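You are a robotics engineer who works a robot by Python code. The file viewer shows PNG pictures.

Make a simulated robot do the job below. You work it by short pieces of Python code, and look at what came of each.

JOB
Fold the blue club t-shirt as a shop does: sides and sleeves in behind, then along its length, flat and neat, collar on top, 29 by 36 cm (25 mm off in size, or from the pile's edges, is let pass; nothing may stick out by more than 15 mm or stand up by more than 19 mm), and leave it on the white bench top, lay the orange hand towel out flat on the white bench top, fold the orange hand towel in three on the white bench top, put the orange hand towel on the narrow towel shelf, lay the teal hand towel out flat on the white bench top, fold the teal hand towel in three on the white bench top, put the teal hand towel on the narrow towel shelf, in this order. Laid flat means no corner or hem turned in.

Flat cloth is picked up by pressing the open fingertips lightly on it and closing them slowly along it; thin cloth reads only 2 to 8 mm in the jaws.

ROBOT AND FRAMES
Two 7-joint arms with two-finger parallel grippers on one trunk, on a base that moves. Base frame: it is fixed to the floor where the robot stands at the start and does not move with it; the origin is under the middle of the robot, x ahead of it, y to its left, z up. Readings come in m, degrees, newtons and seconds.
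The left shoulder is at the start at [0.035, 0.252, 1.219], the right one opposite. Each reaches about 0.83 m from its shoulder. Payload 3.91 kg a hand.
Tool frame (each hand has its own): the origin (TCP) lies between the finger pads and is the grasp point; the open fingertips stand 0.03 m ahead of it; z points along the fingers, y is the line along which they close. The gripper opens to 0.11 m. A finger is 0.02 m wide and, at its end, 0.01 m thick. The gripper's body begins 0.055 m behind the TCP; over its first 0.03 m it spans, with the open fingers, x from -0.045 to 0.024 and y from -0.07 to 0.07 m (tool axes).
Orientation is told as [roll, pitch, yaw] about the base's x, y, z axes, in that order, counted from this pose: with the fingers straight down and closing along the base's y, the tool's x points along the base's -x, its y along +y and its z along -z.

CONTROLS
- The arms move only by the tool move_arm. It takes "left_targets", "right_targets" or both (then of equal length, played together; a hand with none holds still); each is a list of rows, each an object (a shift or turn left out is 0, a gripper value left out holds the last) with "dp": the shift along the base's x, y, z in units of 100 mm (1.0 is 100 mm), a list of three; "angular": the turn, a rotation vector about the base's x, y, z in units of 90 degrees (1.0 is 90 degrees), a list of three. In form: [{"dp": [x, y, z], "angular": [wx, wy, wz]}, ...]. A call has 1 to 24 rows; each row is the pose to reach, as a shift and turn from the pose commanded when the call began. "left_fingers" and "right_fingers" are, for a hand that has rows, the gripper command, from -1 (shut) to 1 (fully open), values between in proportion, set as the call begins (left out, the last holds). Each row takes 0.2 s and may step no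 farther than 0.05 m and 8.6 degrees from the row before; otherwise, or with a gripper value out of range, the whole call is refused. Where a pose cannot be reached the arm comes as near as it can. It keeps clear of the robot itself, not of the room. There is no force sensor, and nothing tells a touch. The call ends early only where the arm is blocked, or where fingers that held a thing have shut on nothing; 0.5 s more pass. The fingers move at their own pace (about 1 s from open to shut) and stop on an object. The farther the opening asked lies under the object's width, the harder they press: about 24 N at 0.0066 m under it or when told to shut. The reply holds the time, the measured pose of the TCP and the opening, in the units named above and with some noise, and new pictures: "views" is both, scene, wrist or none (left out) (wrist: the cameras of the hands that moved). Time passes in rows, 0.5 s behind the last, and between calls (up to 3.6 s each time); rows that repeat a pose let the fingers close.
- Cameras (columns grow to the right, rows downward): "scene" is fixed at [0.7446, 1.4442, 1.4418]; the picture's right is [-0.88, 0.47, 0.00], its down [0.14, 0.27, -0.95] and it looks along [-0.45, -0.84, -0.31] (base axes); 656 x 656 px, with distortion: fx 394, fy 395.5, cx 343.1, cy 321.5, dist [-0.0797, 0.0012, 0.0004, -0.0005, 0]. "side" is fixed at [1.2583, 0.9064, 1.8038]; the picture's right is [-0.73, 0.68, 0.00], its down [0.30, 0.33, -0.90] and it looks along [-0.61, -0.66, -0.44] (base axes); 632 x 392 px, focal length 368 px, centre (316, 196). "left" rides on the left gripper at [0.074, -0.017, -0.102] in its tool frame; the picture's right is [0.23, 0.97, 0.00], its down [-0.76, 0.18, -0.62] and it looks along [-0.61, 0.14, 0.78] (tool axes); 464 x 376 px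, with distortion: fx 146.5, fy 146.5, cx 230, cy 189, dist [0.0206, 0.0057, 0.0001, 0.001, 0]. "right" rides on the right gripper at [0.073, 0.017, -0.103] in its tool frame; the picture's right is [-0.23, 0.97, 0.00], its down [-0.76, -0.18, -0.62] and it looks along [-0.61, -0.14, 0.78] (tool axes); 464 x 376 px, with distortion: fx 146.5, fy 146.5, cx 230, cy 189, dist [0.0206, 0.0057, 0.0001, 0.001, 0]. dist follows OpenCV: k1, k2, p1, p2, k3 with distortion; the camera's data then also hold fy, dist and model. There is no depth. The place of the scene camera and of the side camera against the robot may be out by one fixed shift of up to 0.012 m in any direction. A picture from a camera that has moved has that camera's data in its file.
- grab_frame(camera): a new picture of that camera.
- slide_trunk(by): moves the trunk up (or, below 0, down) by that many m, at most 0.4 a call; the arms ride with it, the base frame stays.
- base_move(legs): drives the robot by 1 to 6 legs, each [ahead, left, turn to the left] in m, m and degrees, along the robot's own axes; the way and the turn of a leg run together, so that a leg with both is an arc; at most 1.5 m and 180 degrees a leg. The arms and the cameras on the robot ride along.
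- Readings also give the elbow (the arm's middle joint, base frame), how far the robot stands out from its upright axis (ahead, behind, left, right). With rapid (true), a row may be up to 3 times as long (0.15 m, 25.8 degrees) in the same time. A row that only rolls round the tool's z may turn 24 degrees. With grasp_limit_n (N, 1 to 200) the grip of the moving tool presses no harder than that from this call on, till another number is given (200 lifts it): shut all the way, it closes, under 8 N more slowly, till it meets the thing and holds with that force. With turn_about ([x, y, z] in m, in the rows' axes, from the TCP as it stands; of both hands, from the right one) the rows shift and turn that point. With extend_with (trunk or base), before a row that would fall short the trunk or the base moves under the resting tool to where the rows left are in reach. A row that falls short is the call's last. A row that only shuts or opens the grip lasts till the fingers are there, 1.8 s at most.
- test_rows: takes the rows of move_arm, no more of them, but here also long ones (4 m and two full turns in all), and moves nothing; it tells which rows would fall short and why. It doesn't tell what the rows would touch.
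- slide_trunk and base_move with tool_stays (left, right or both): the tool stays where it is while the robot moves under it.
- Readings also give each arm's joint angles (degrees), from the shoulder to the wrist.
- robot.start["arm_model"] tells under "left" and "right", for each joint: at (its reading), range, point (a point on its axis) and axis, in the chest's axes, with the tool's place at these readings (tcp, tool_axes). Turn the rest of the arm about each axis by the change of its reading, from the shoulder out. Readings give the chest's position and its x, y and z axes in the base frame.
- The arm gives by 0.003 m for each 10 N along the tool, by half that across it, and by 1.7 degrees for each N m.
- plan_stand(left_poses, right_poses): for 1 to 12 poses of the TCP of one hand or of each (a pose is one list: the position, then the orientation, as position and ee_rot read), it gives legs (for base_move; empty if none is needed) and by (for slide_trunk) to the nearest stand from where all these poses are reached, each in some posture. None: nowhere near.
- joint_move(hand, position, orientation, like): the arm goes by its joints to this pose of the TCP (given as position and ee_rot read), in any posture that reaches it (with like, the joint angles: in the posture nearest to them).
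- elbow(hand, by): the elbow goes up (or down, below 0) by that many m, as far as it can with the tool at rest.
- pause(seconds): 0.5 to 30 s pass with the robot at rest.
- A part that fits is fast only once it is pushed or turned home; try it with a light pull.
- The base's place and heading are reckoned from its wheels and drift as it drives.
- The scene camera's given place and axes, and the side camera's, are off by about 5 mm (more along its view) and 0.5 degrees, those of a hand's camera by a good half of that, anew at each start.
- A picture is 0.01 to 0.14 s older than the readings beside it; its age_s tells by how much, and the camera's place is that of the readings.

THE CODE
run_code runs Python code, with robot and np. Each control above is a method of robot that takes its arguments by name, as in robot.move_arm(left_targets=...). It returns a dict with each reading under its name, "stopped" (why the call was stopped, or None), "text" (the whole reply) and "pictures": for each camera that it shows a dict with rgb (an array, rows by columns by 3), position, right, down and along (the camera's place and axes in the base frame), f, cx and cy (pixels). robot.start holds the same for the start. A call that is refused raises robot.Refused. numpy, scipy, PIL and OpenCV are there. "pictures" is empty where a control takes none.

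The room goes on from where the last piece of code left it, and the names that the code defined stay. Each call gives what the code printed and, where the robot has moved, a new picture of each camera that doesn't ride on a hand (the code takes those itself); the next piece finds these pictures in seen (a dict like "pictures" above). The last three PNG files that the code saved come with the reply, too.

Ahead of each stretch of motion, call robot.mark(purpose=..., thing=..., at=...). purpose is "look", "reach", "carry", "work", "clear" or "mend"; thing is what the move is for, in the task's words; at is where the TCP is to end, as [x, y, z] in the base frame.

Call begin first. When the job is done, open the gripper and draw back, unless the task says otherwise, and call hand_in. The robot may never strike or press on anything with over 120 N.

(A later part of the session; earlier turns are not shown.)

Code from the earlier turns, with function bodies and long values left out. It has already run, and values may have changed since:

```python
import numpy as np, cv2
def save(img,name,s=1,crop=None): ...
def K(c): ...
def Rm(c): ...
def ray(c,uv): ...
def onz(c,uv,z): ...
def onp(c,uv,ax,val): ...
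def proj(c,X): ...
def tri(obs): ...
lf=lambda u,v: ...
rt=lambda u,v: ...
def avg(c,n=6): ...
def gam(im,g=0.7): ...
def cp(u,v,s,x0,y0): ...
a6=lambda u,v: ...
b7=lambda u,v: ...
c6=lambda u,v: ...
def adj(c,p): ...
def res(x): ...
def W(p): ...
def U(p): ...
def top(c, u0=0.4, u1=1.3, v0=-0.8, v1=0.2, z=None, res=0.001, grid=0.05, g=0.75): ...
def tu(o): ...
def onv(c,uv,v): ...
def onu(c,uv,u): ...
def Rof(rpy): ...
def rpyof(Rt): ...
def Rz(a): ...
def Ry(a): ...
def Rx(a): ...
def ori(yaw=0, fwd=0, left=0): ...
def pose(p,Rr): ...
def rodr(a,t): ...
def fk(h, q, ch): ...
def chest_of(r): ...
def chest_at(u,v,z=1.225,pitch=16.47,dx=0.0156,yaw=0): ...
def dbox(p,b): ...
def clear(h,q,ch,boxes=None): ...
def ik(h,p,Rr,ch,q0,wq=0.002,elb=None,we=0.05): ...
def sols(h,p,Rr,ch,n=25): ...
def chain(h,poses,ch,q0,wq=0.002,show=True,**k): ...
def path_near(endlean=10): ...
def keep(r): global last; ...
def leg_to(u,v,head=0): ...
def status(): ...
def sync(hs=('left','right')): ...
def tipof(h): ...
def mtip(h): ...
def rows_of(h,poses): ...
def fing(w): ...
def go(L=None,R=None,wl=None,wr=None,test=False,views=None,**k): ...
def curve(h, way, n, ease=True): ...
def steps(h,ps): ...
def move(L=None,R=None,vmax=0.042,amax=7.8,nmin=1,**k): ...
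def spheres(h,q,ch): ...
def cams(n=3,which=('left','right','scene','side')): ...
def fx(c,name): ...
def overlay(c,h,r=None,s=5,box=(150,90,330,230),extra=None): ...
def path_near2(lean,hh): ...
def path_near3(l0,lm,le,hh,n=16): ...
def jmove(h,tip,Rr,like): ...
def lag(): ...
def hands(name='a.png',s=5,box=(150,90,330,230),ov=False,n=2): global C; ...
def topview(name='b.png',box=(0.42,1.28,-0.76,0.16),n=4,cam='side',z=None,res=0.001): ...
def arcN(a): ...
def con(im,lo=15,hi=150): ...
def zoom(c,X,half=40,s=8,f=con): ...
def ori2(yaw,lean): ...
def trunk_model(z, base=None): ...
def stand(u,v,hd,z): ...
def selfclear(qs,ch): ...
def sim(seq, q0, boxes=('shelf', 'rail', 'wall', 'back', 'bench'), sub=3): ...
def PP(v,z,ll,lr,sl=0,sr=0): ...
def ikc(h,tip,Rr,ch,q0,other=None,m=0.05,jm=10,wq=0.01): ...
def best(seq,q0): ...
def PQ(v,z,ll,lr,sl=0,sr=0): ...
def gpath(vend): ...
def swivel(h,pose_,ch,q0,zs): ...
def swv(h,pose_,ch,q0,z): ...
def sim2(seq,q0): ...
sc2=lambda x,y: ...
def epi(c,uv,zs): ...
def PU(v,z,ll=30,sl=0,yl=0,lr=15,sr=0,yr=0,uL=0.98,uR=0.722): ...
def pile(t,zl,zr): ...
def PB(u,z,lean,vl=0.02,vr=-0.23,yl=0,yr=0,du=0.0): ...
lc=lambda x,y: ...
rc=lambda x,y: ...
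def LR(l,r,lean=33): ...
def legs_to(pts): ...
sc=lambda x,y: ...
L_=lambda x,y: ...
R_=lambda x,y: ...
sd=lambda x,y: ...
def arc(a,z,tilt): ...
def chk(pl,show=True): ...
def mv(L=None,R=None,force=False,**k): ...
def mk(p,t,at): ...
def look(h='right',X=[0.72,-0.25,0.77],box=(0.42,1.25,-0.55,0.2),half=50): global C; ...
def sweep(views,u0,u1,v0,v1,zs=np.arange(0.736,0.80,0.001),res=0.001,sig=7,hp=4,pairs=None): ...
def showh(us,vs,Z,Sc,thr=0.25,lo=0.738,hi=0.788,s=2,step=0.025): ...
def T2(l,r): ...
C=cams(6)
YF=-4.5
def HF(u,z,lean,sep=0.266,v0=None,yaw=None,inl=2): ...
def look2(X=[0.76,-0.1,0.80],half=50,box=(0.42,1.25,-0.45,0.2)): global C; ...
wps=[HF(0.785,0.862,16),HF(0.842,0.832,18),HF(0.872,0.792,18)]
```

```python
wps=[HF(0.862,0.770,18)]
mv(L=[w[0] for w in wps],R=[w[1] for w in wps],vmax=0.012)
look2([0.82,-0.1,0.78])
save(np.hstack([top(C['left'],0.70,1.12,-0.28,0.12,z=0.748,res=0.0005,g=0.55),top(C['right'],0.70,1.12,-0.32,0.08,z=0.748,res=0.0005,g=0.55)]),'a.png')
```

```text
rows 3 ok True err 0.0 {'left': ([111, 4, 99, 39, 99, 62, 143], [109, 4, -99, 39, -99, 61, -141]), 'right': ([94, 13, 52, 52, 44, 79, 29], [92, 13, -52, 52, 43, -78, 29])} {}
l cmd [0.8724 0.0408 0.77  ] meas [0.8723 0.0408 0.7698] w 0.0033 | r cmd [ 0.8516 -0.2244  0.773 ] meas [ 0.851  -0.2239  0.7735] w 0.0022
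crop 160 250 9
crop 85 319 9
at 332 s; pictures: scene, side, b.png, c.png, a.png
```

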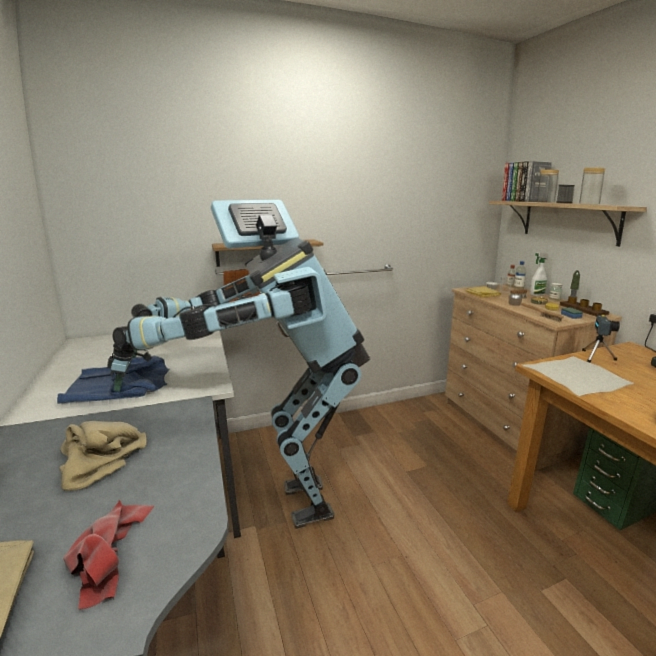

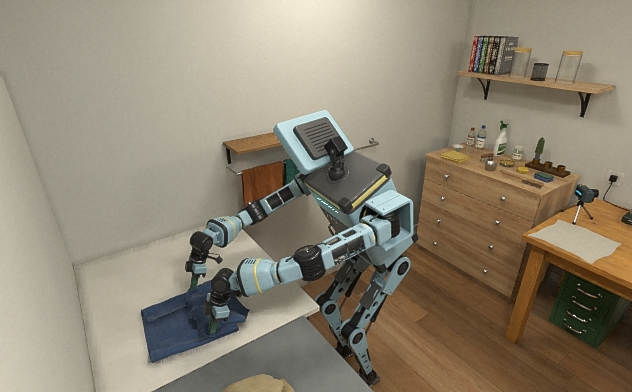

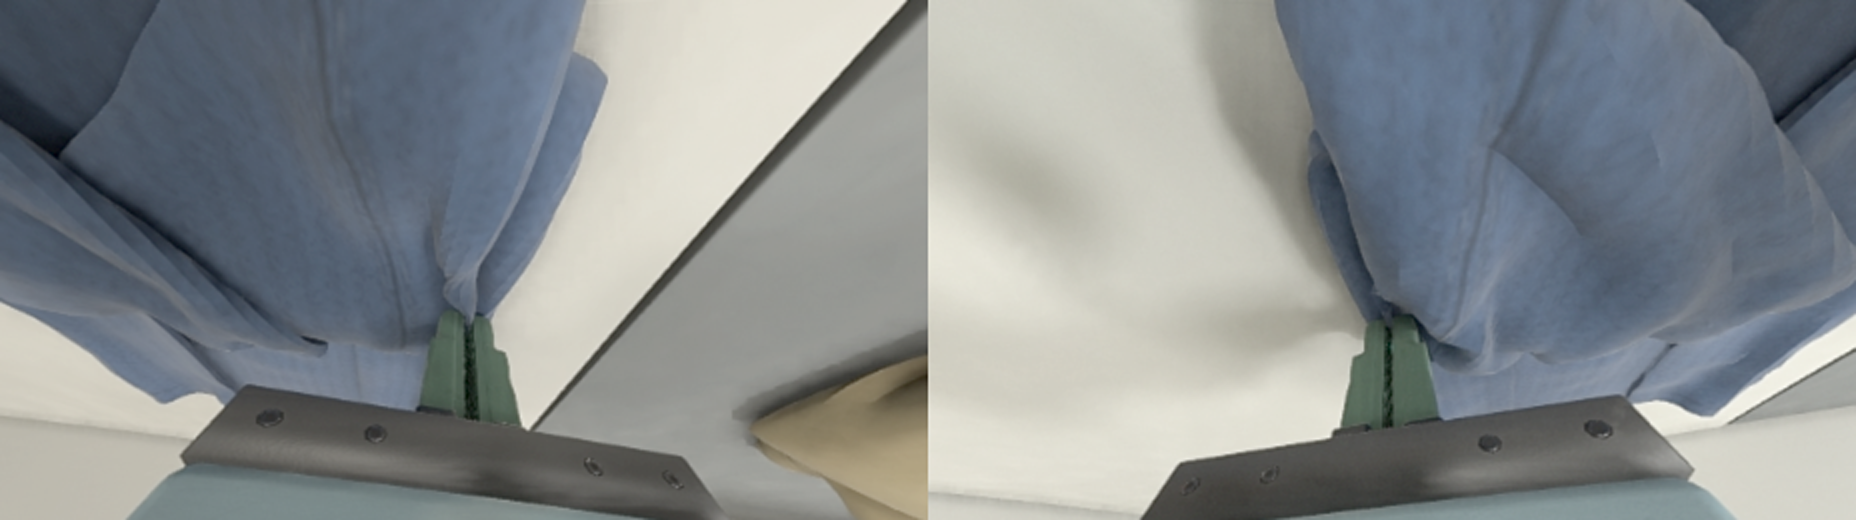

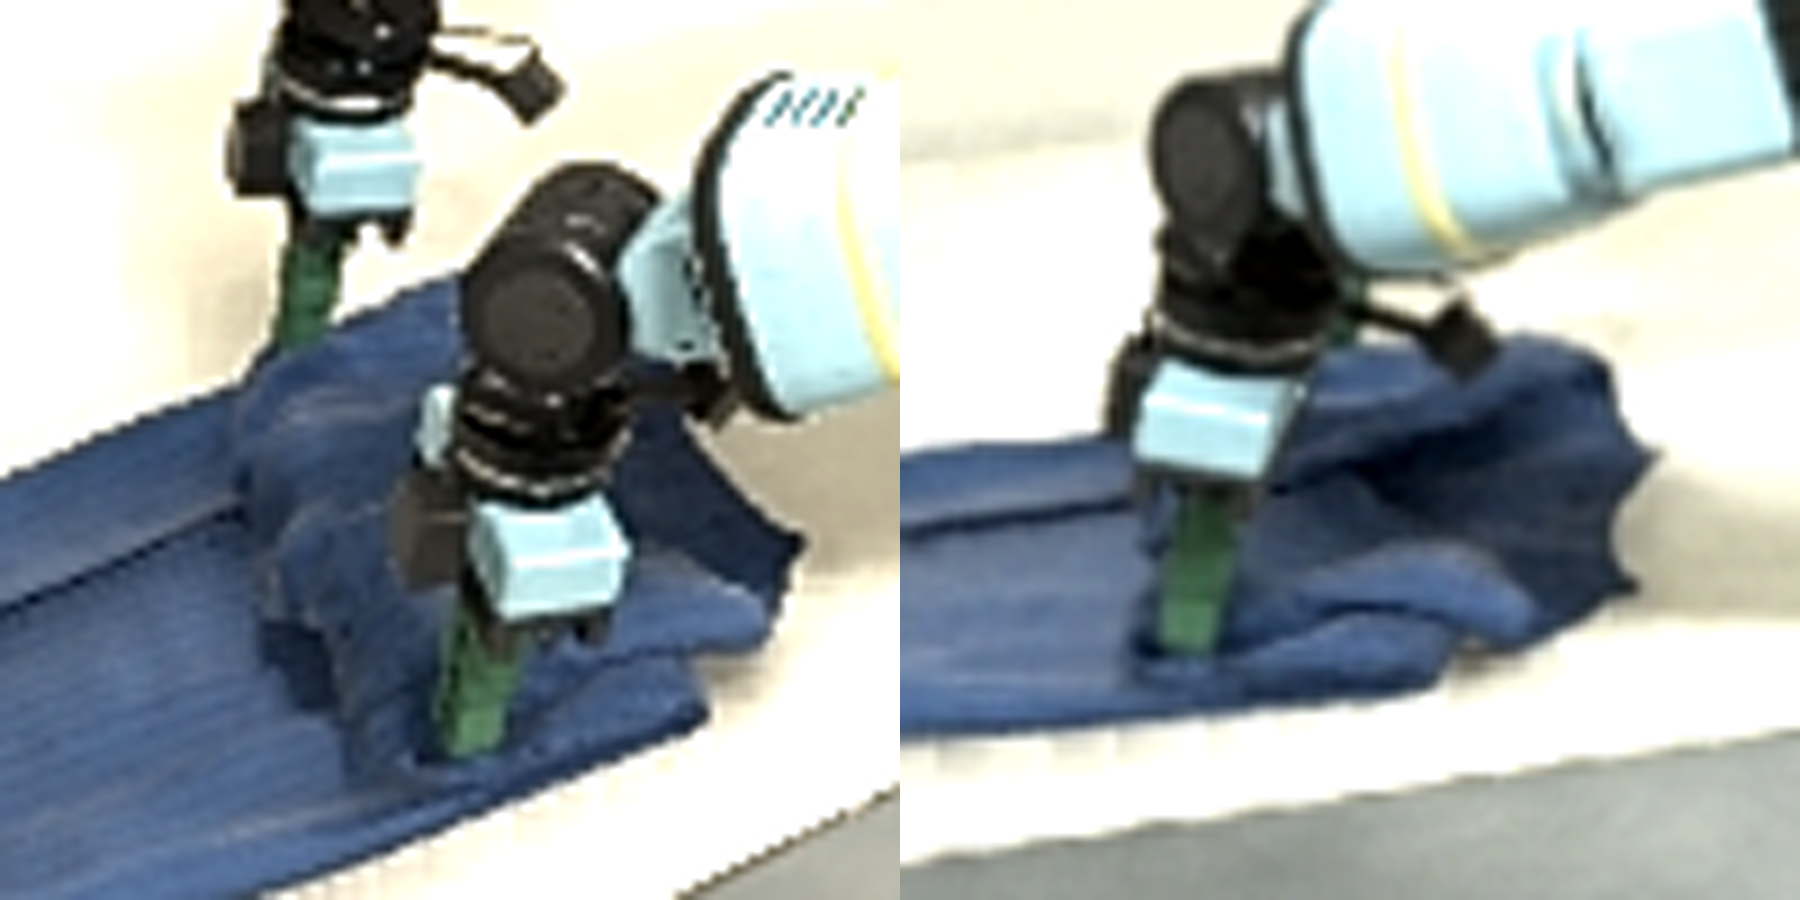

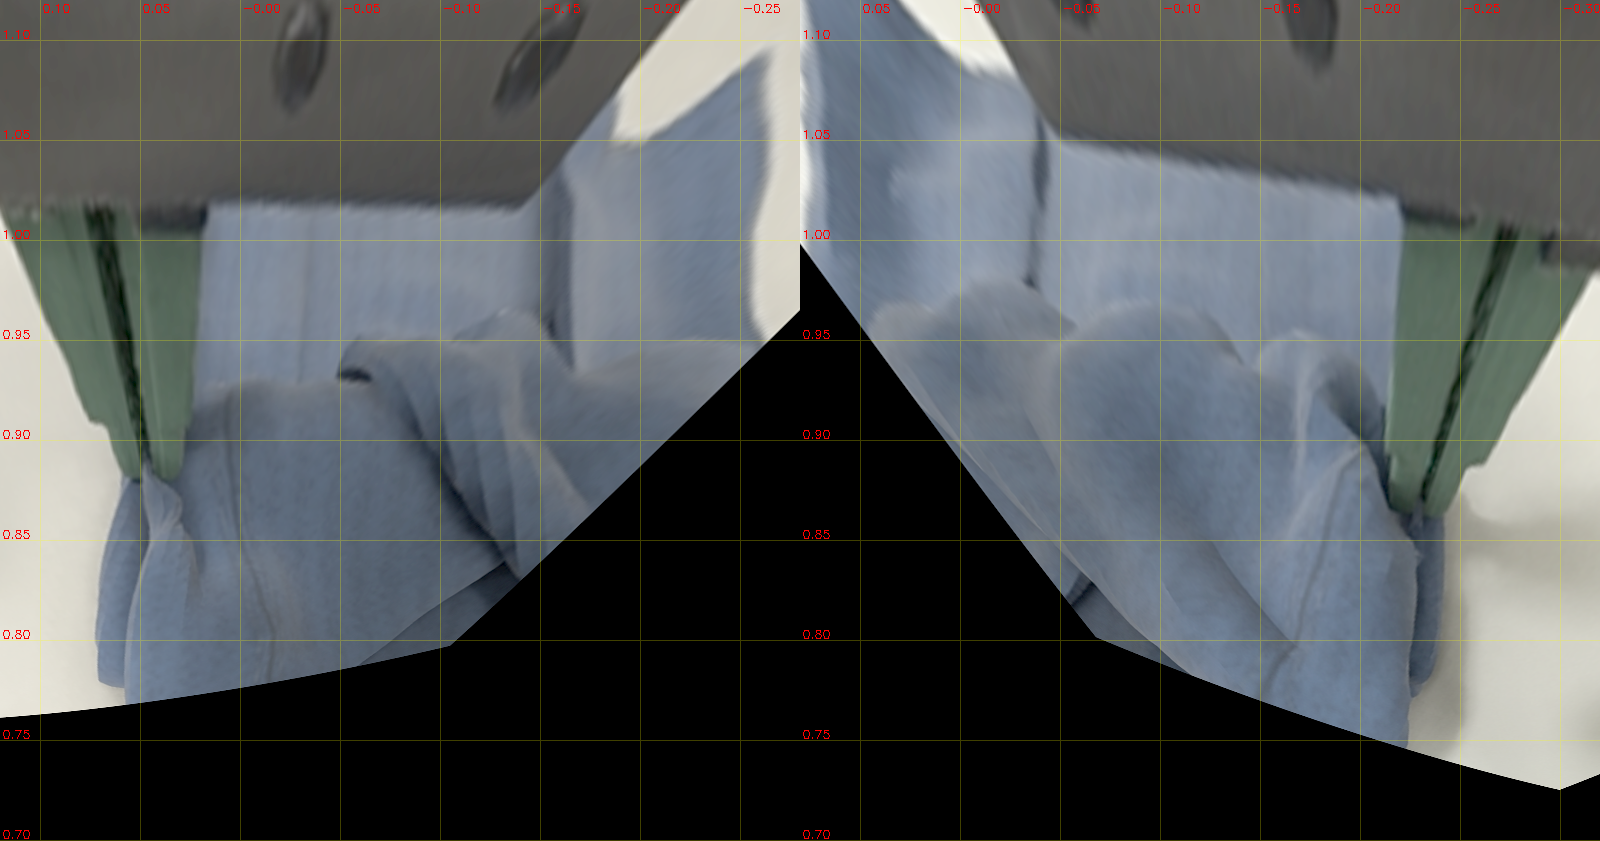

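```python
mk('mend','blue club t-shirt',[0.80,-0.22,0.80])
wps=[HF(0.835,0.815,18),HF(0.76,0.858,20),HF(0.685,0.85,20),HF(0.685,0.825,18),HF(0.745,0.82,16)]
mv(L=[w[0] for w in wps],R=[w[1] for w in wps],vmax=0.03)
look2([0.76,-0.1,0.78])
```

```text
rows 16 ok True err 0.0 {'left': ([122, 28, 103, 106, 111, 73, 138], [118, 23, -102, 86, -105, 69, -113]), 'right': ([91, 33, 51, 112, 46, 104, 55], [83, 27, -49, 93, 46, -98, 46])} {}
l cmd [0.7554 0.05   0.82  ] meas [0.7552 0.0505 0.8195] w 0.0033 | r cmd [ 0.7346 -0.2152  0.823 ] meas [ 0.7342 -0.2149  0.823 ] w 0.0022
crop 174 244 9
crop 101 317 9
at 336 s; pictures: scene, side, a.png, b.png, c.png
```

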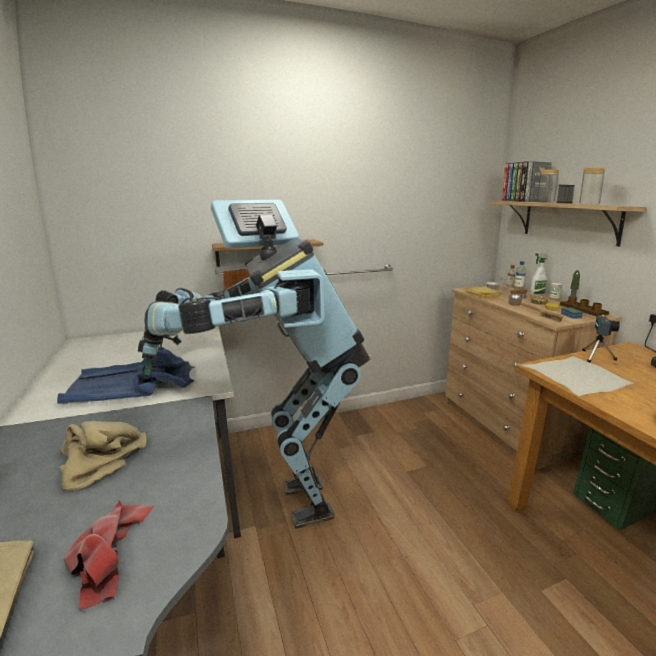

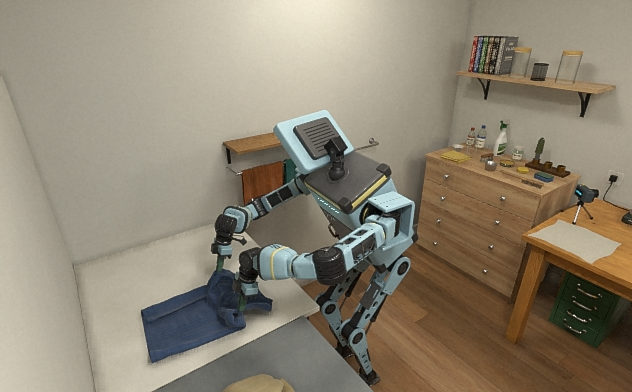

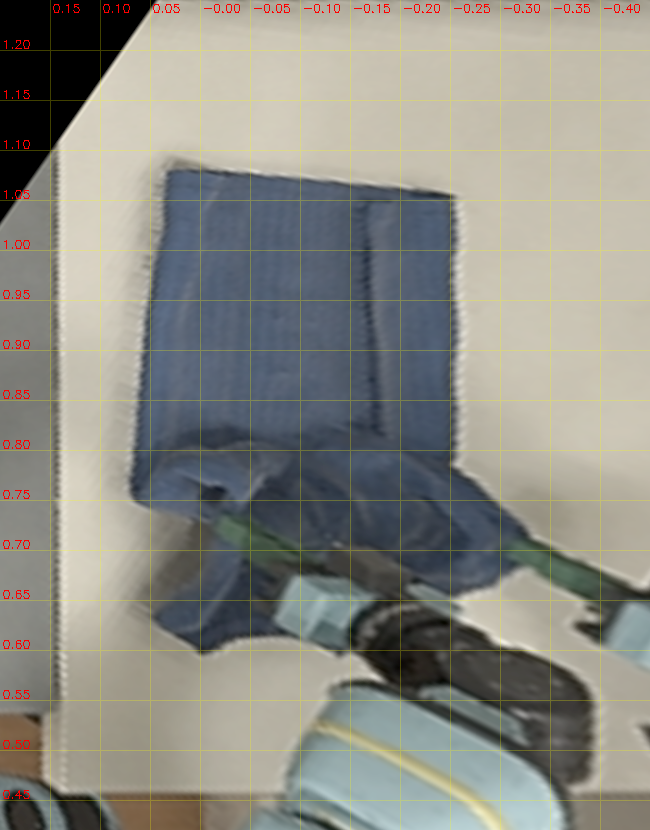

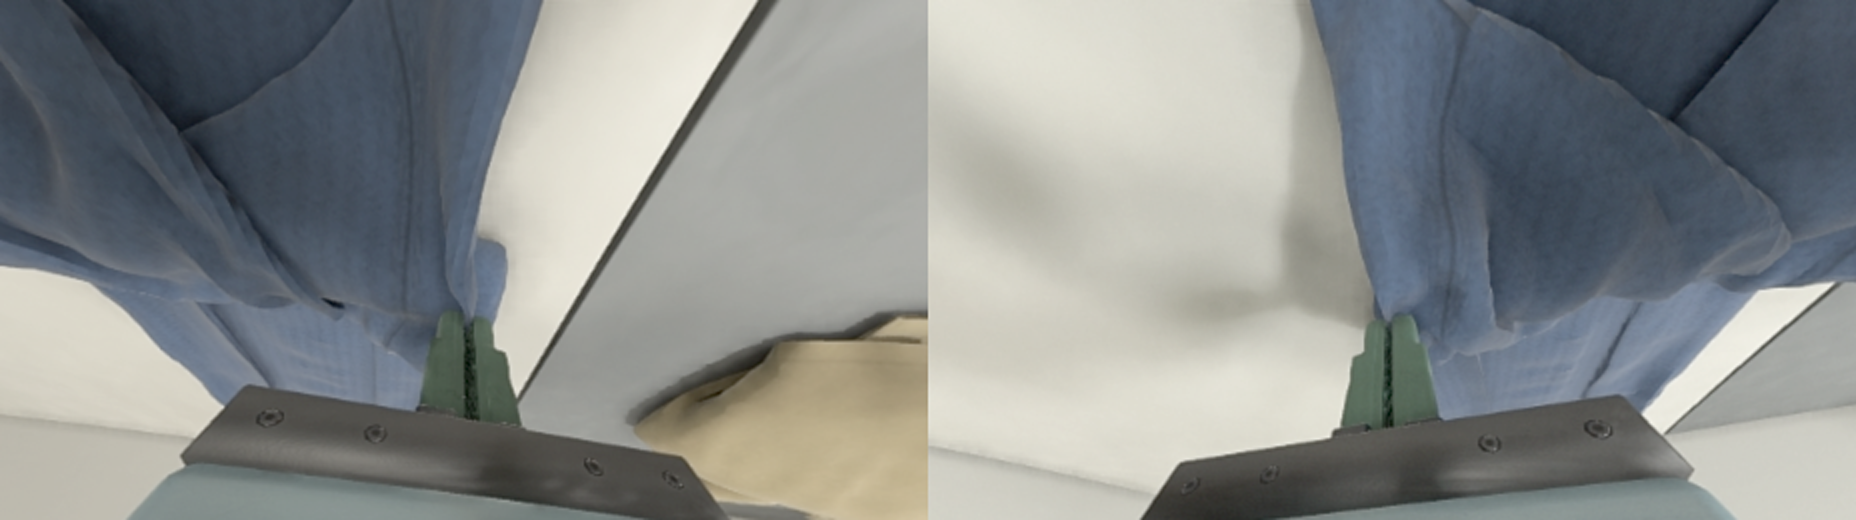

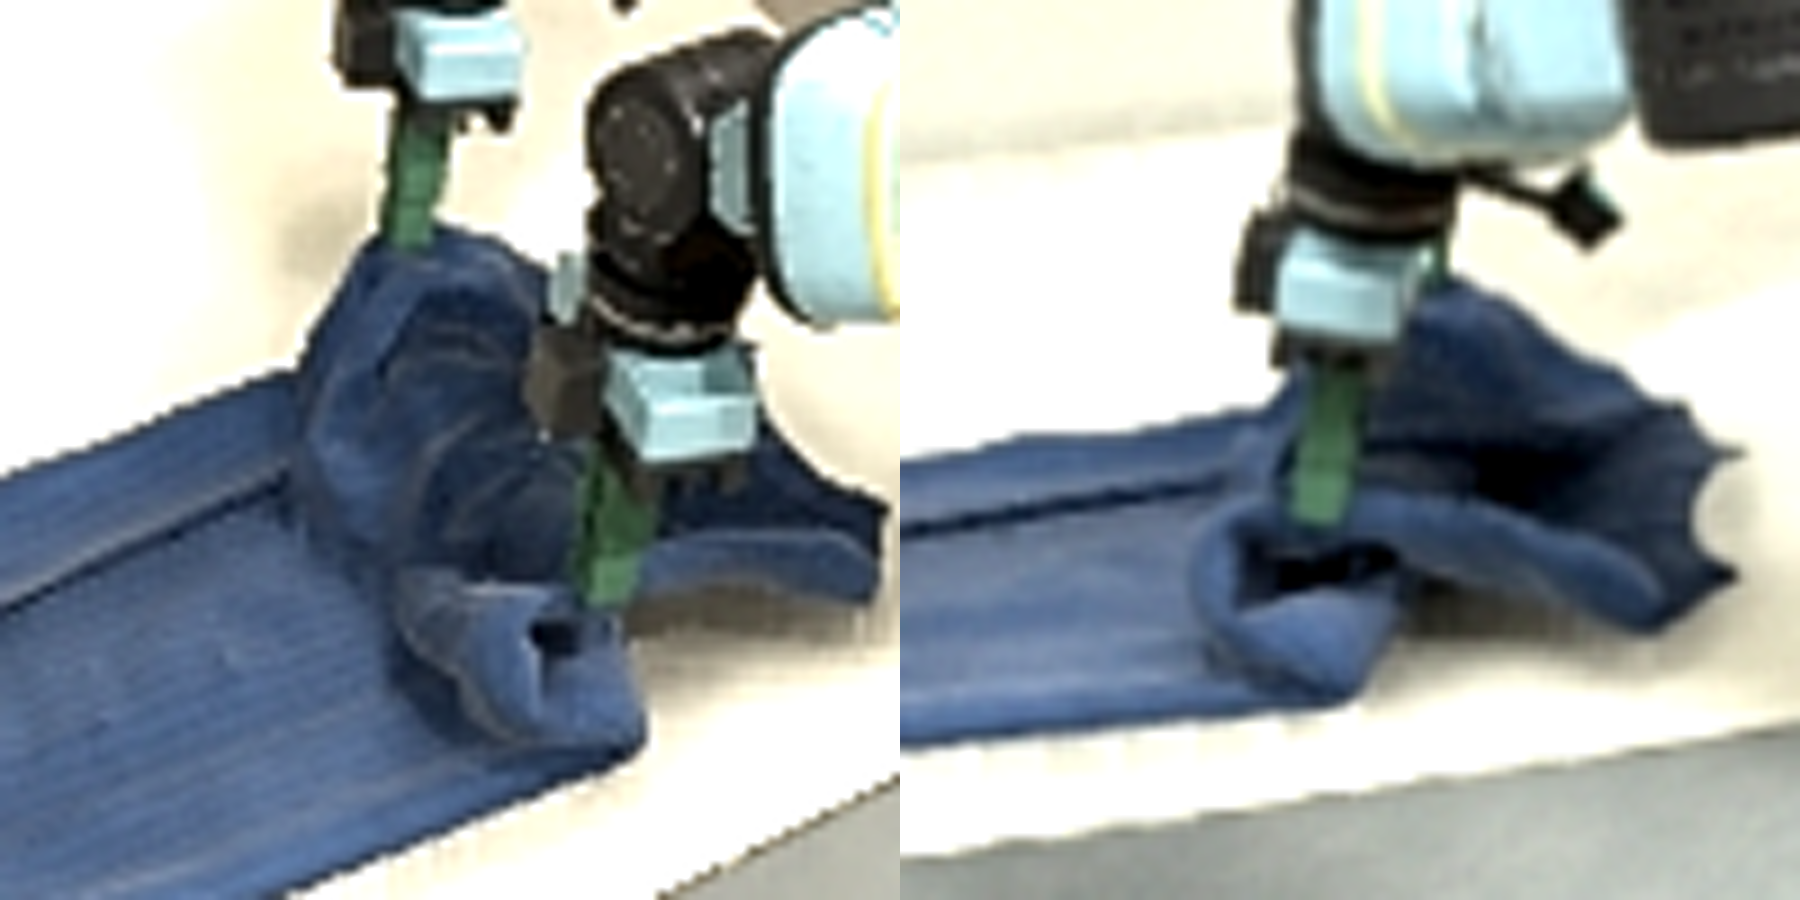

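```python
mk('work','blue club t-shirt',[0.815,-0.222,0.80])
wps=[HF(0.80,0.812,16),HF(0.834,0.792,16),HF(0.836,0.774,16)]
mv(L=[w[0] for w in wps],R=[w[1] for w in wps],vmax=0.022)
look2([0.80,-0.1,0.78])
save(np.hstack([top(C['left'],0.68,1.10,-0.28,0.12,z=0.748,res=0.0005,g=0.55),top(C['right'],0.68,1.10,-0.32,0.08,z=0.748,res=0.0005,g=0.55)]),'a.png')
```

```text
rows 7 ok True err 0.0 {'left': ([118, 21, 103, 82, 103, 68, 134], [111, 9, -101, 51, -98, 63, -134]), 'right': ([90, 27, 53, 89, 47, 96, 45], [89, 17, -53, 61, 45, -83, 33])} {}
l cmd [0.8464 0.0428 0.774 ] meas [0.847  0.0438 0.7738] w 0.0033 | r cmd [ 0.8256 -0.2223  0.777 ] meas [ 0.8255 -0.2217  0.7772] w 0.0022
crop 164 248 9
crop 90 319 9
at 350 s; pictures: scene, side, b.png, c.png, a.png
```

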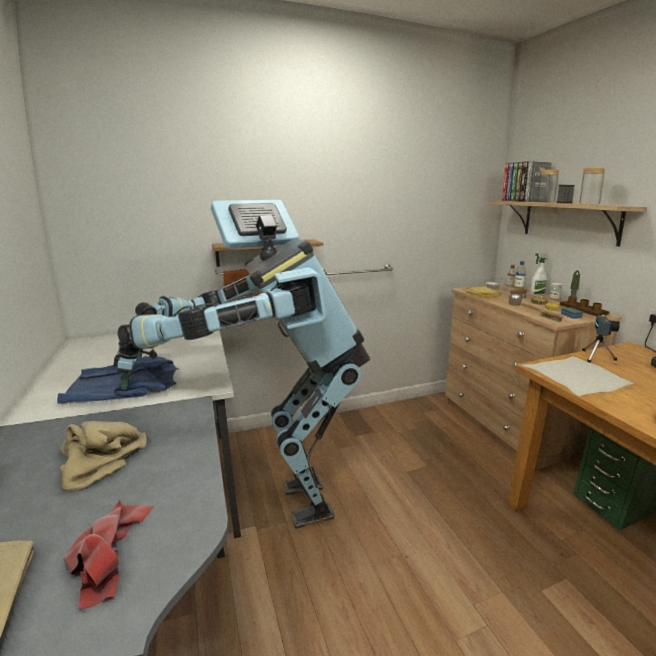

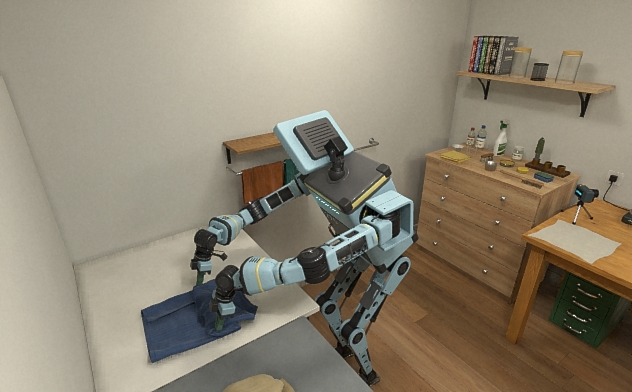

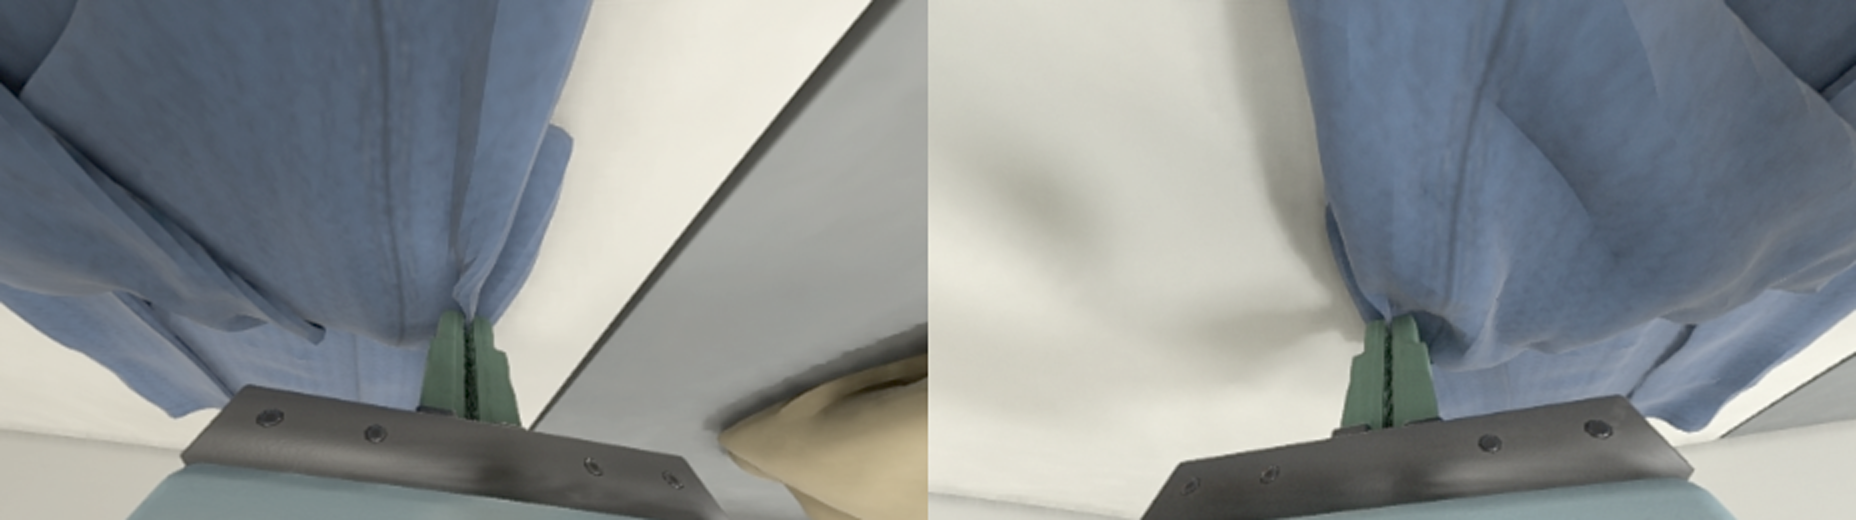

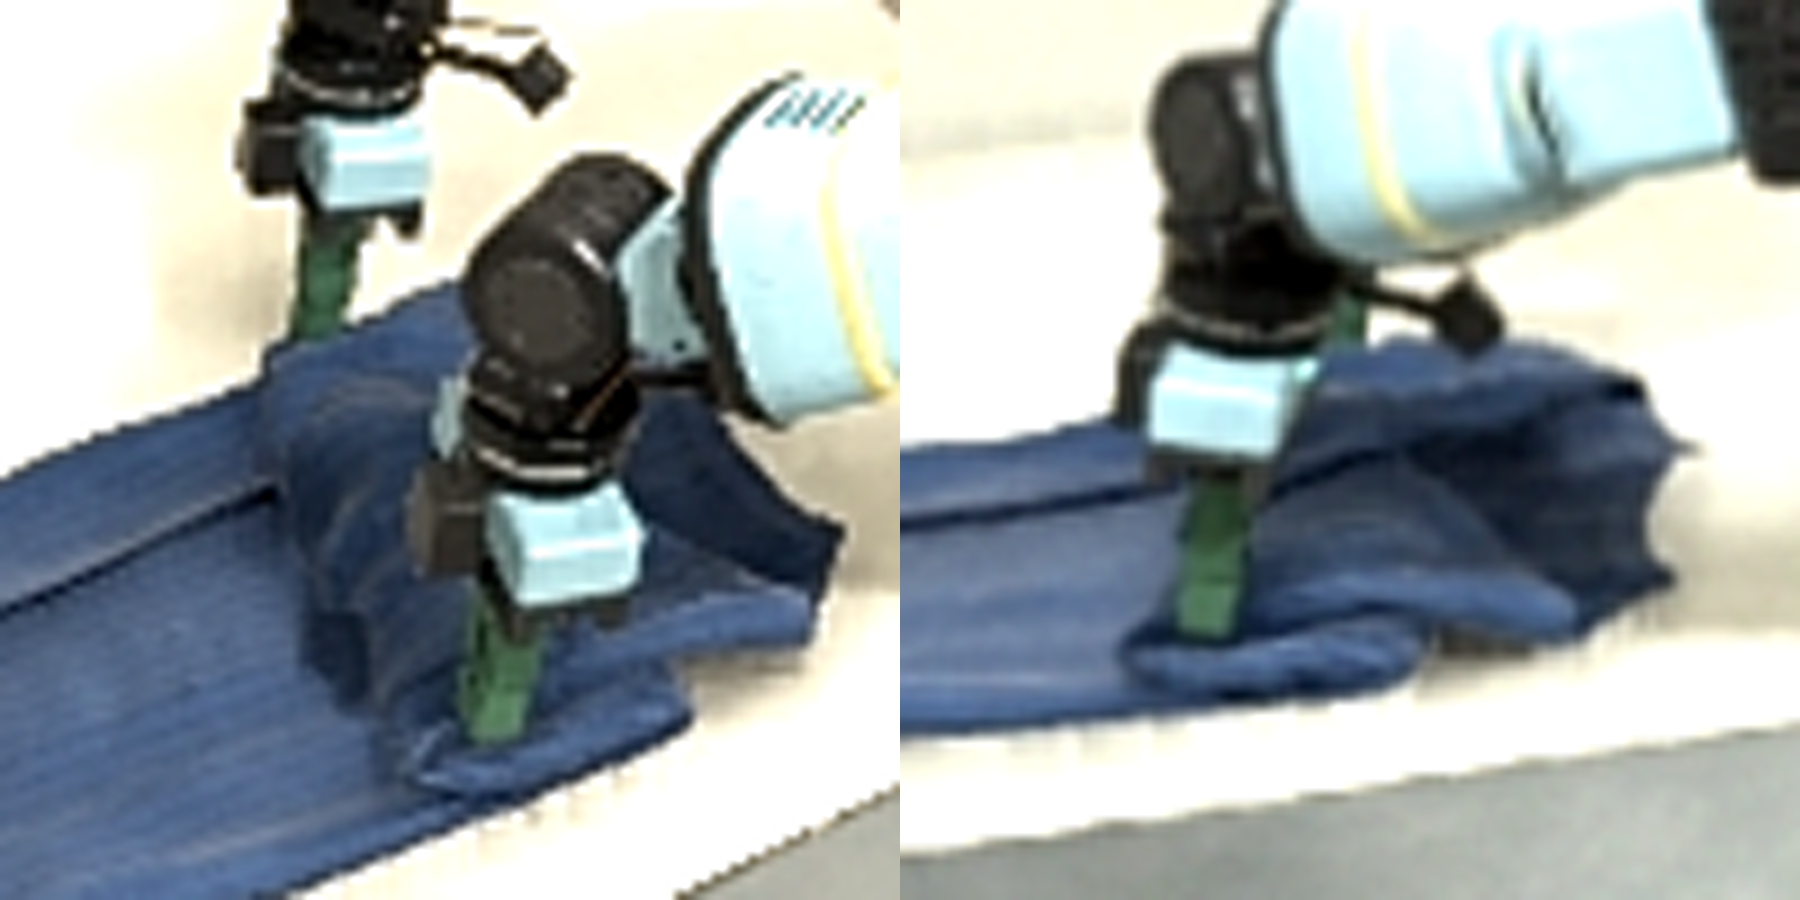

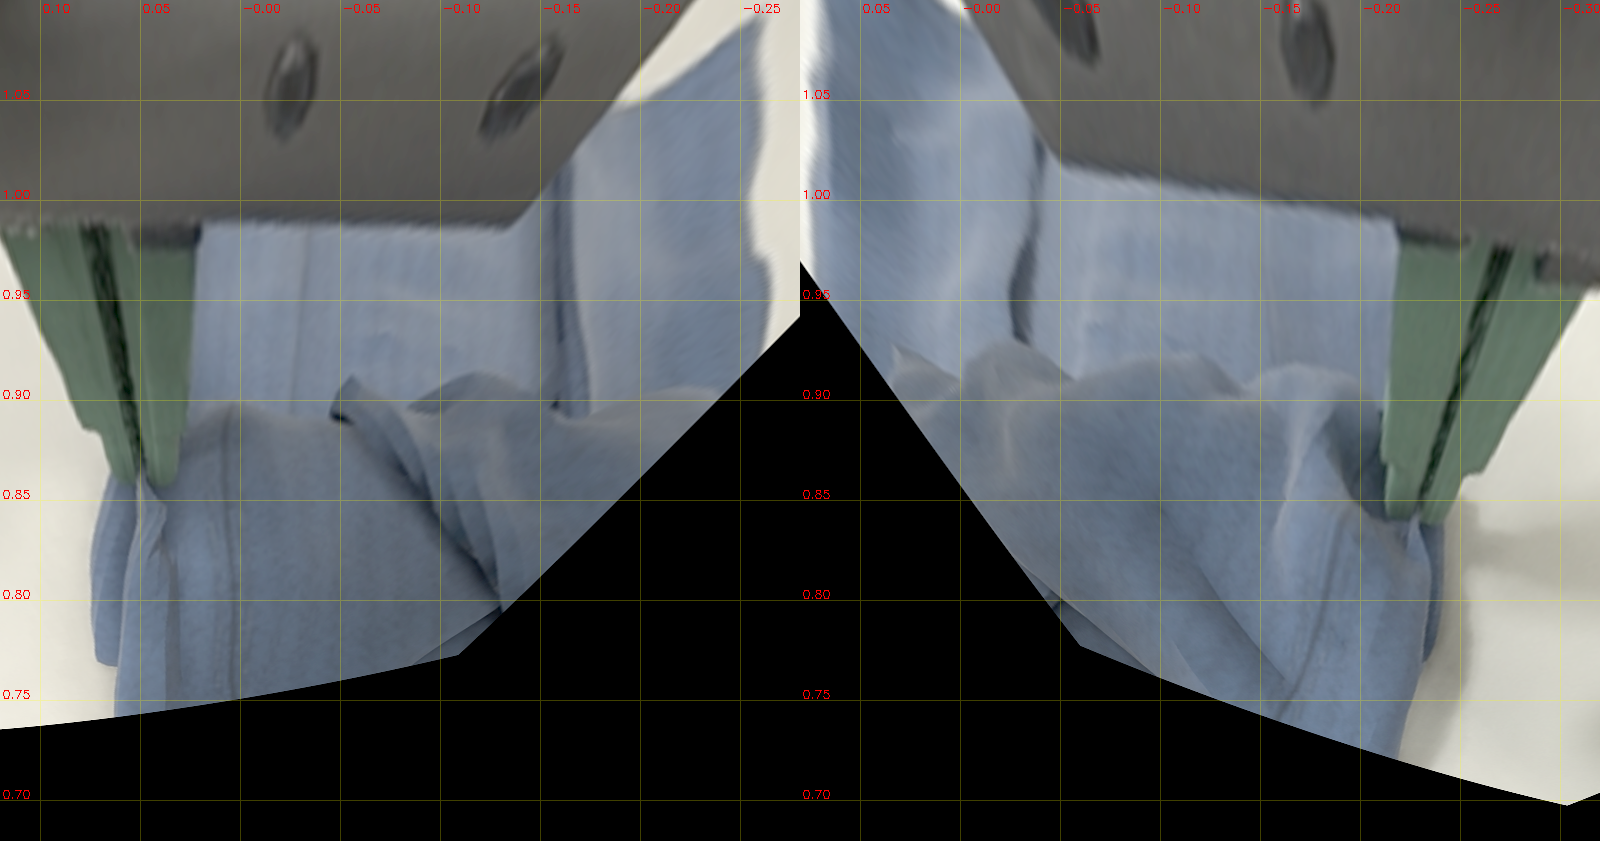

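```python
mk('reach','blue club t-shirt',[0.71,-0.222,0.86])
a=HF(0.836,0.775,16,sep=0.272); b=HF(0.836,0.782,16,sep=0.284)
go(L=[a[0],b[0]],R=[a[1],b[1]],wl=0.024,wr=0.024)
wps=[HF(0.83,0.815,16,sep=0.286),HF(0.725,0.835,16,sep=0.28)]
mv(L=[w[0] for w in wps],R=[w[1] for w in wps],wl=0.036,wr=0.036)
look2([0.78,-0.1,0.78])
save(np.hstack([top(C['left'],0.60,0.96,-0.26,0.12,z=0.752,res=0.00045,g=0.55),top(C['right'],0.60,0.96,-0.30,0.08,z=0.752,res=0.00045,g=0.55)]),'a.png')
```

```text
rows 5 ok True err 0.0 {'left': ([120, 26, 102, 93, 104, 70, 133], [120, 26, -102, 93, -104, 70, -110]), 'right': ([92, 31, 52, 99, 49, 100, 49], [83, 31, -50, 99, 49, -100, 49])} {}
l cmd [0.736  0.0586 0.835 ] meas [0.7368 0.0592 0.8348] w 0.0363 | r cmd [ 0.714  -0.2206  0.838 ] meas [ 0.7136 -0.2206  0.8376] w 0.0363
crop 169 246 9
crop 96 318 9
at 353 s; pictures: scene, side, b.png, c.png, a.png
```

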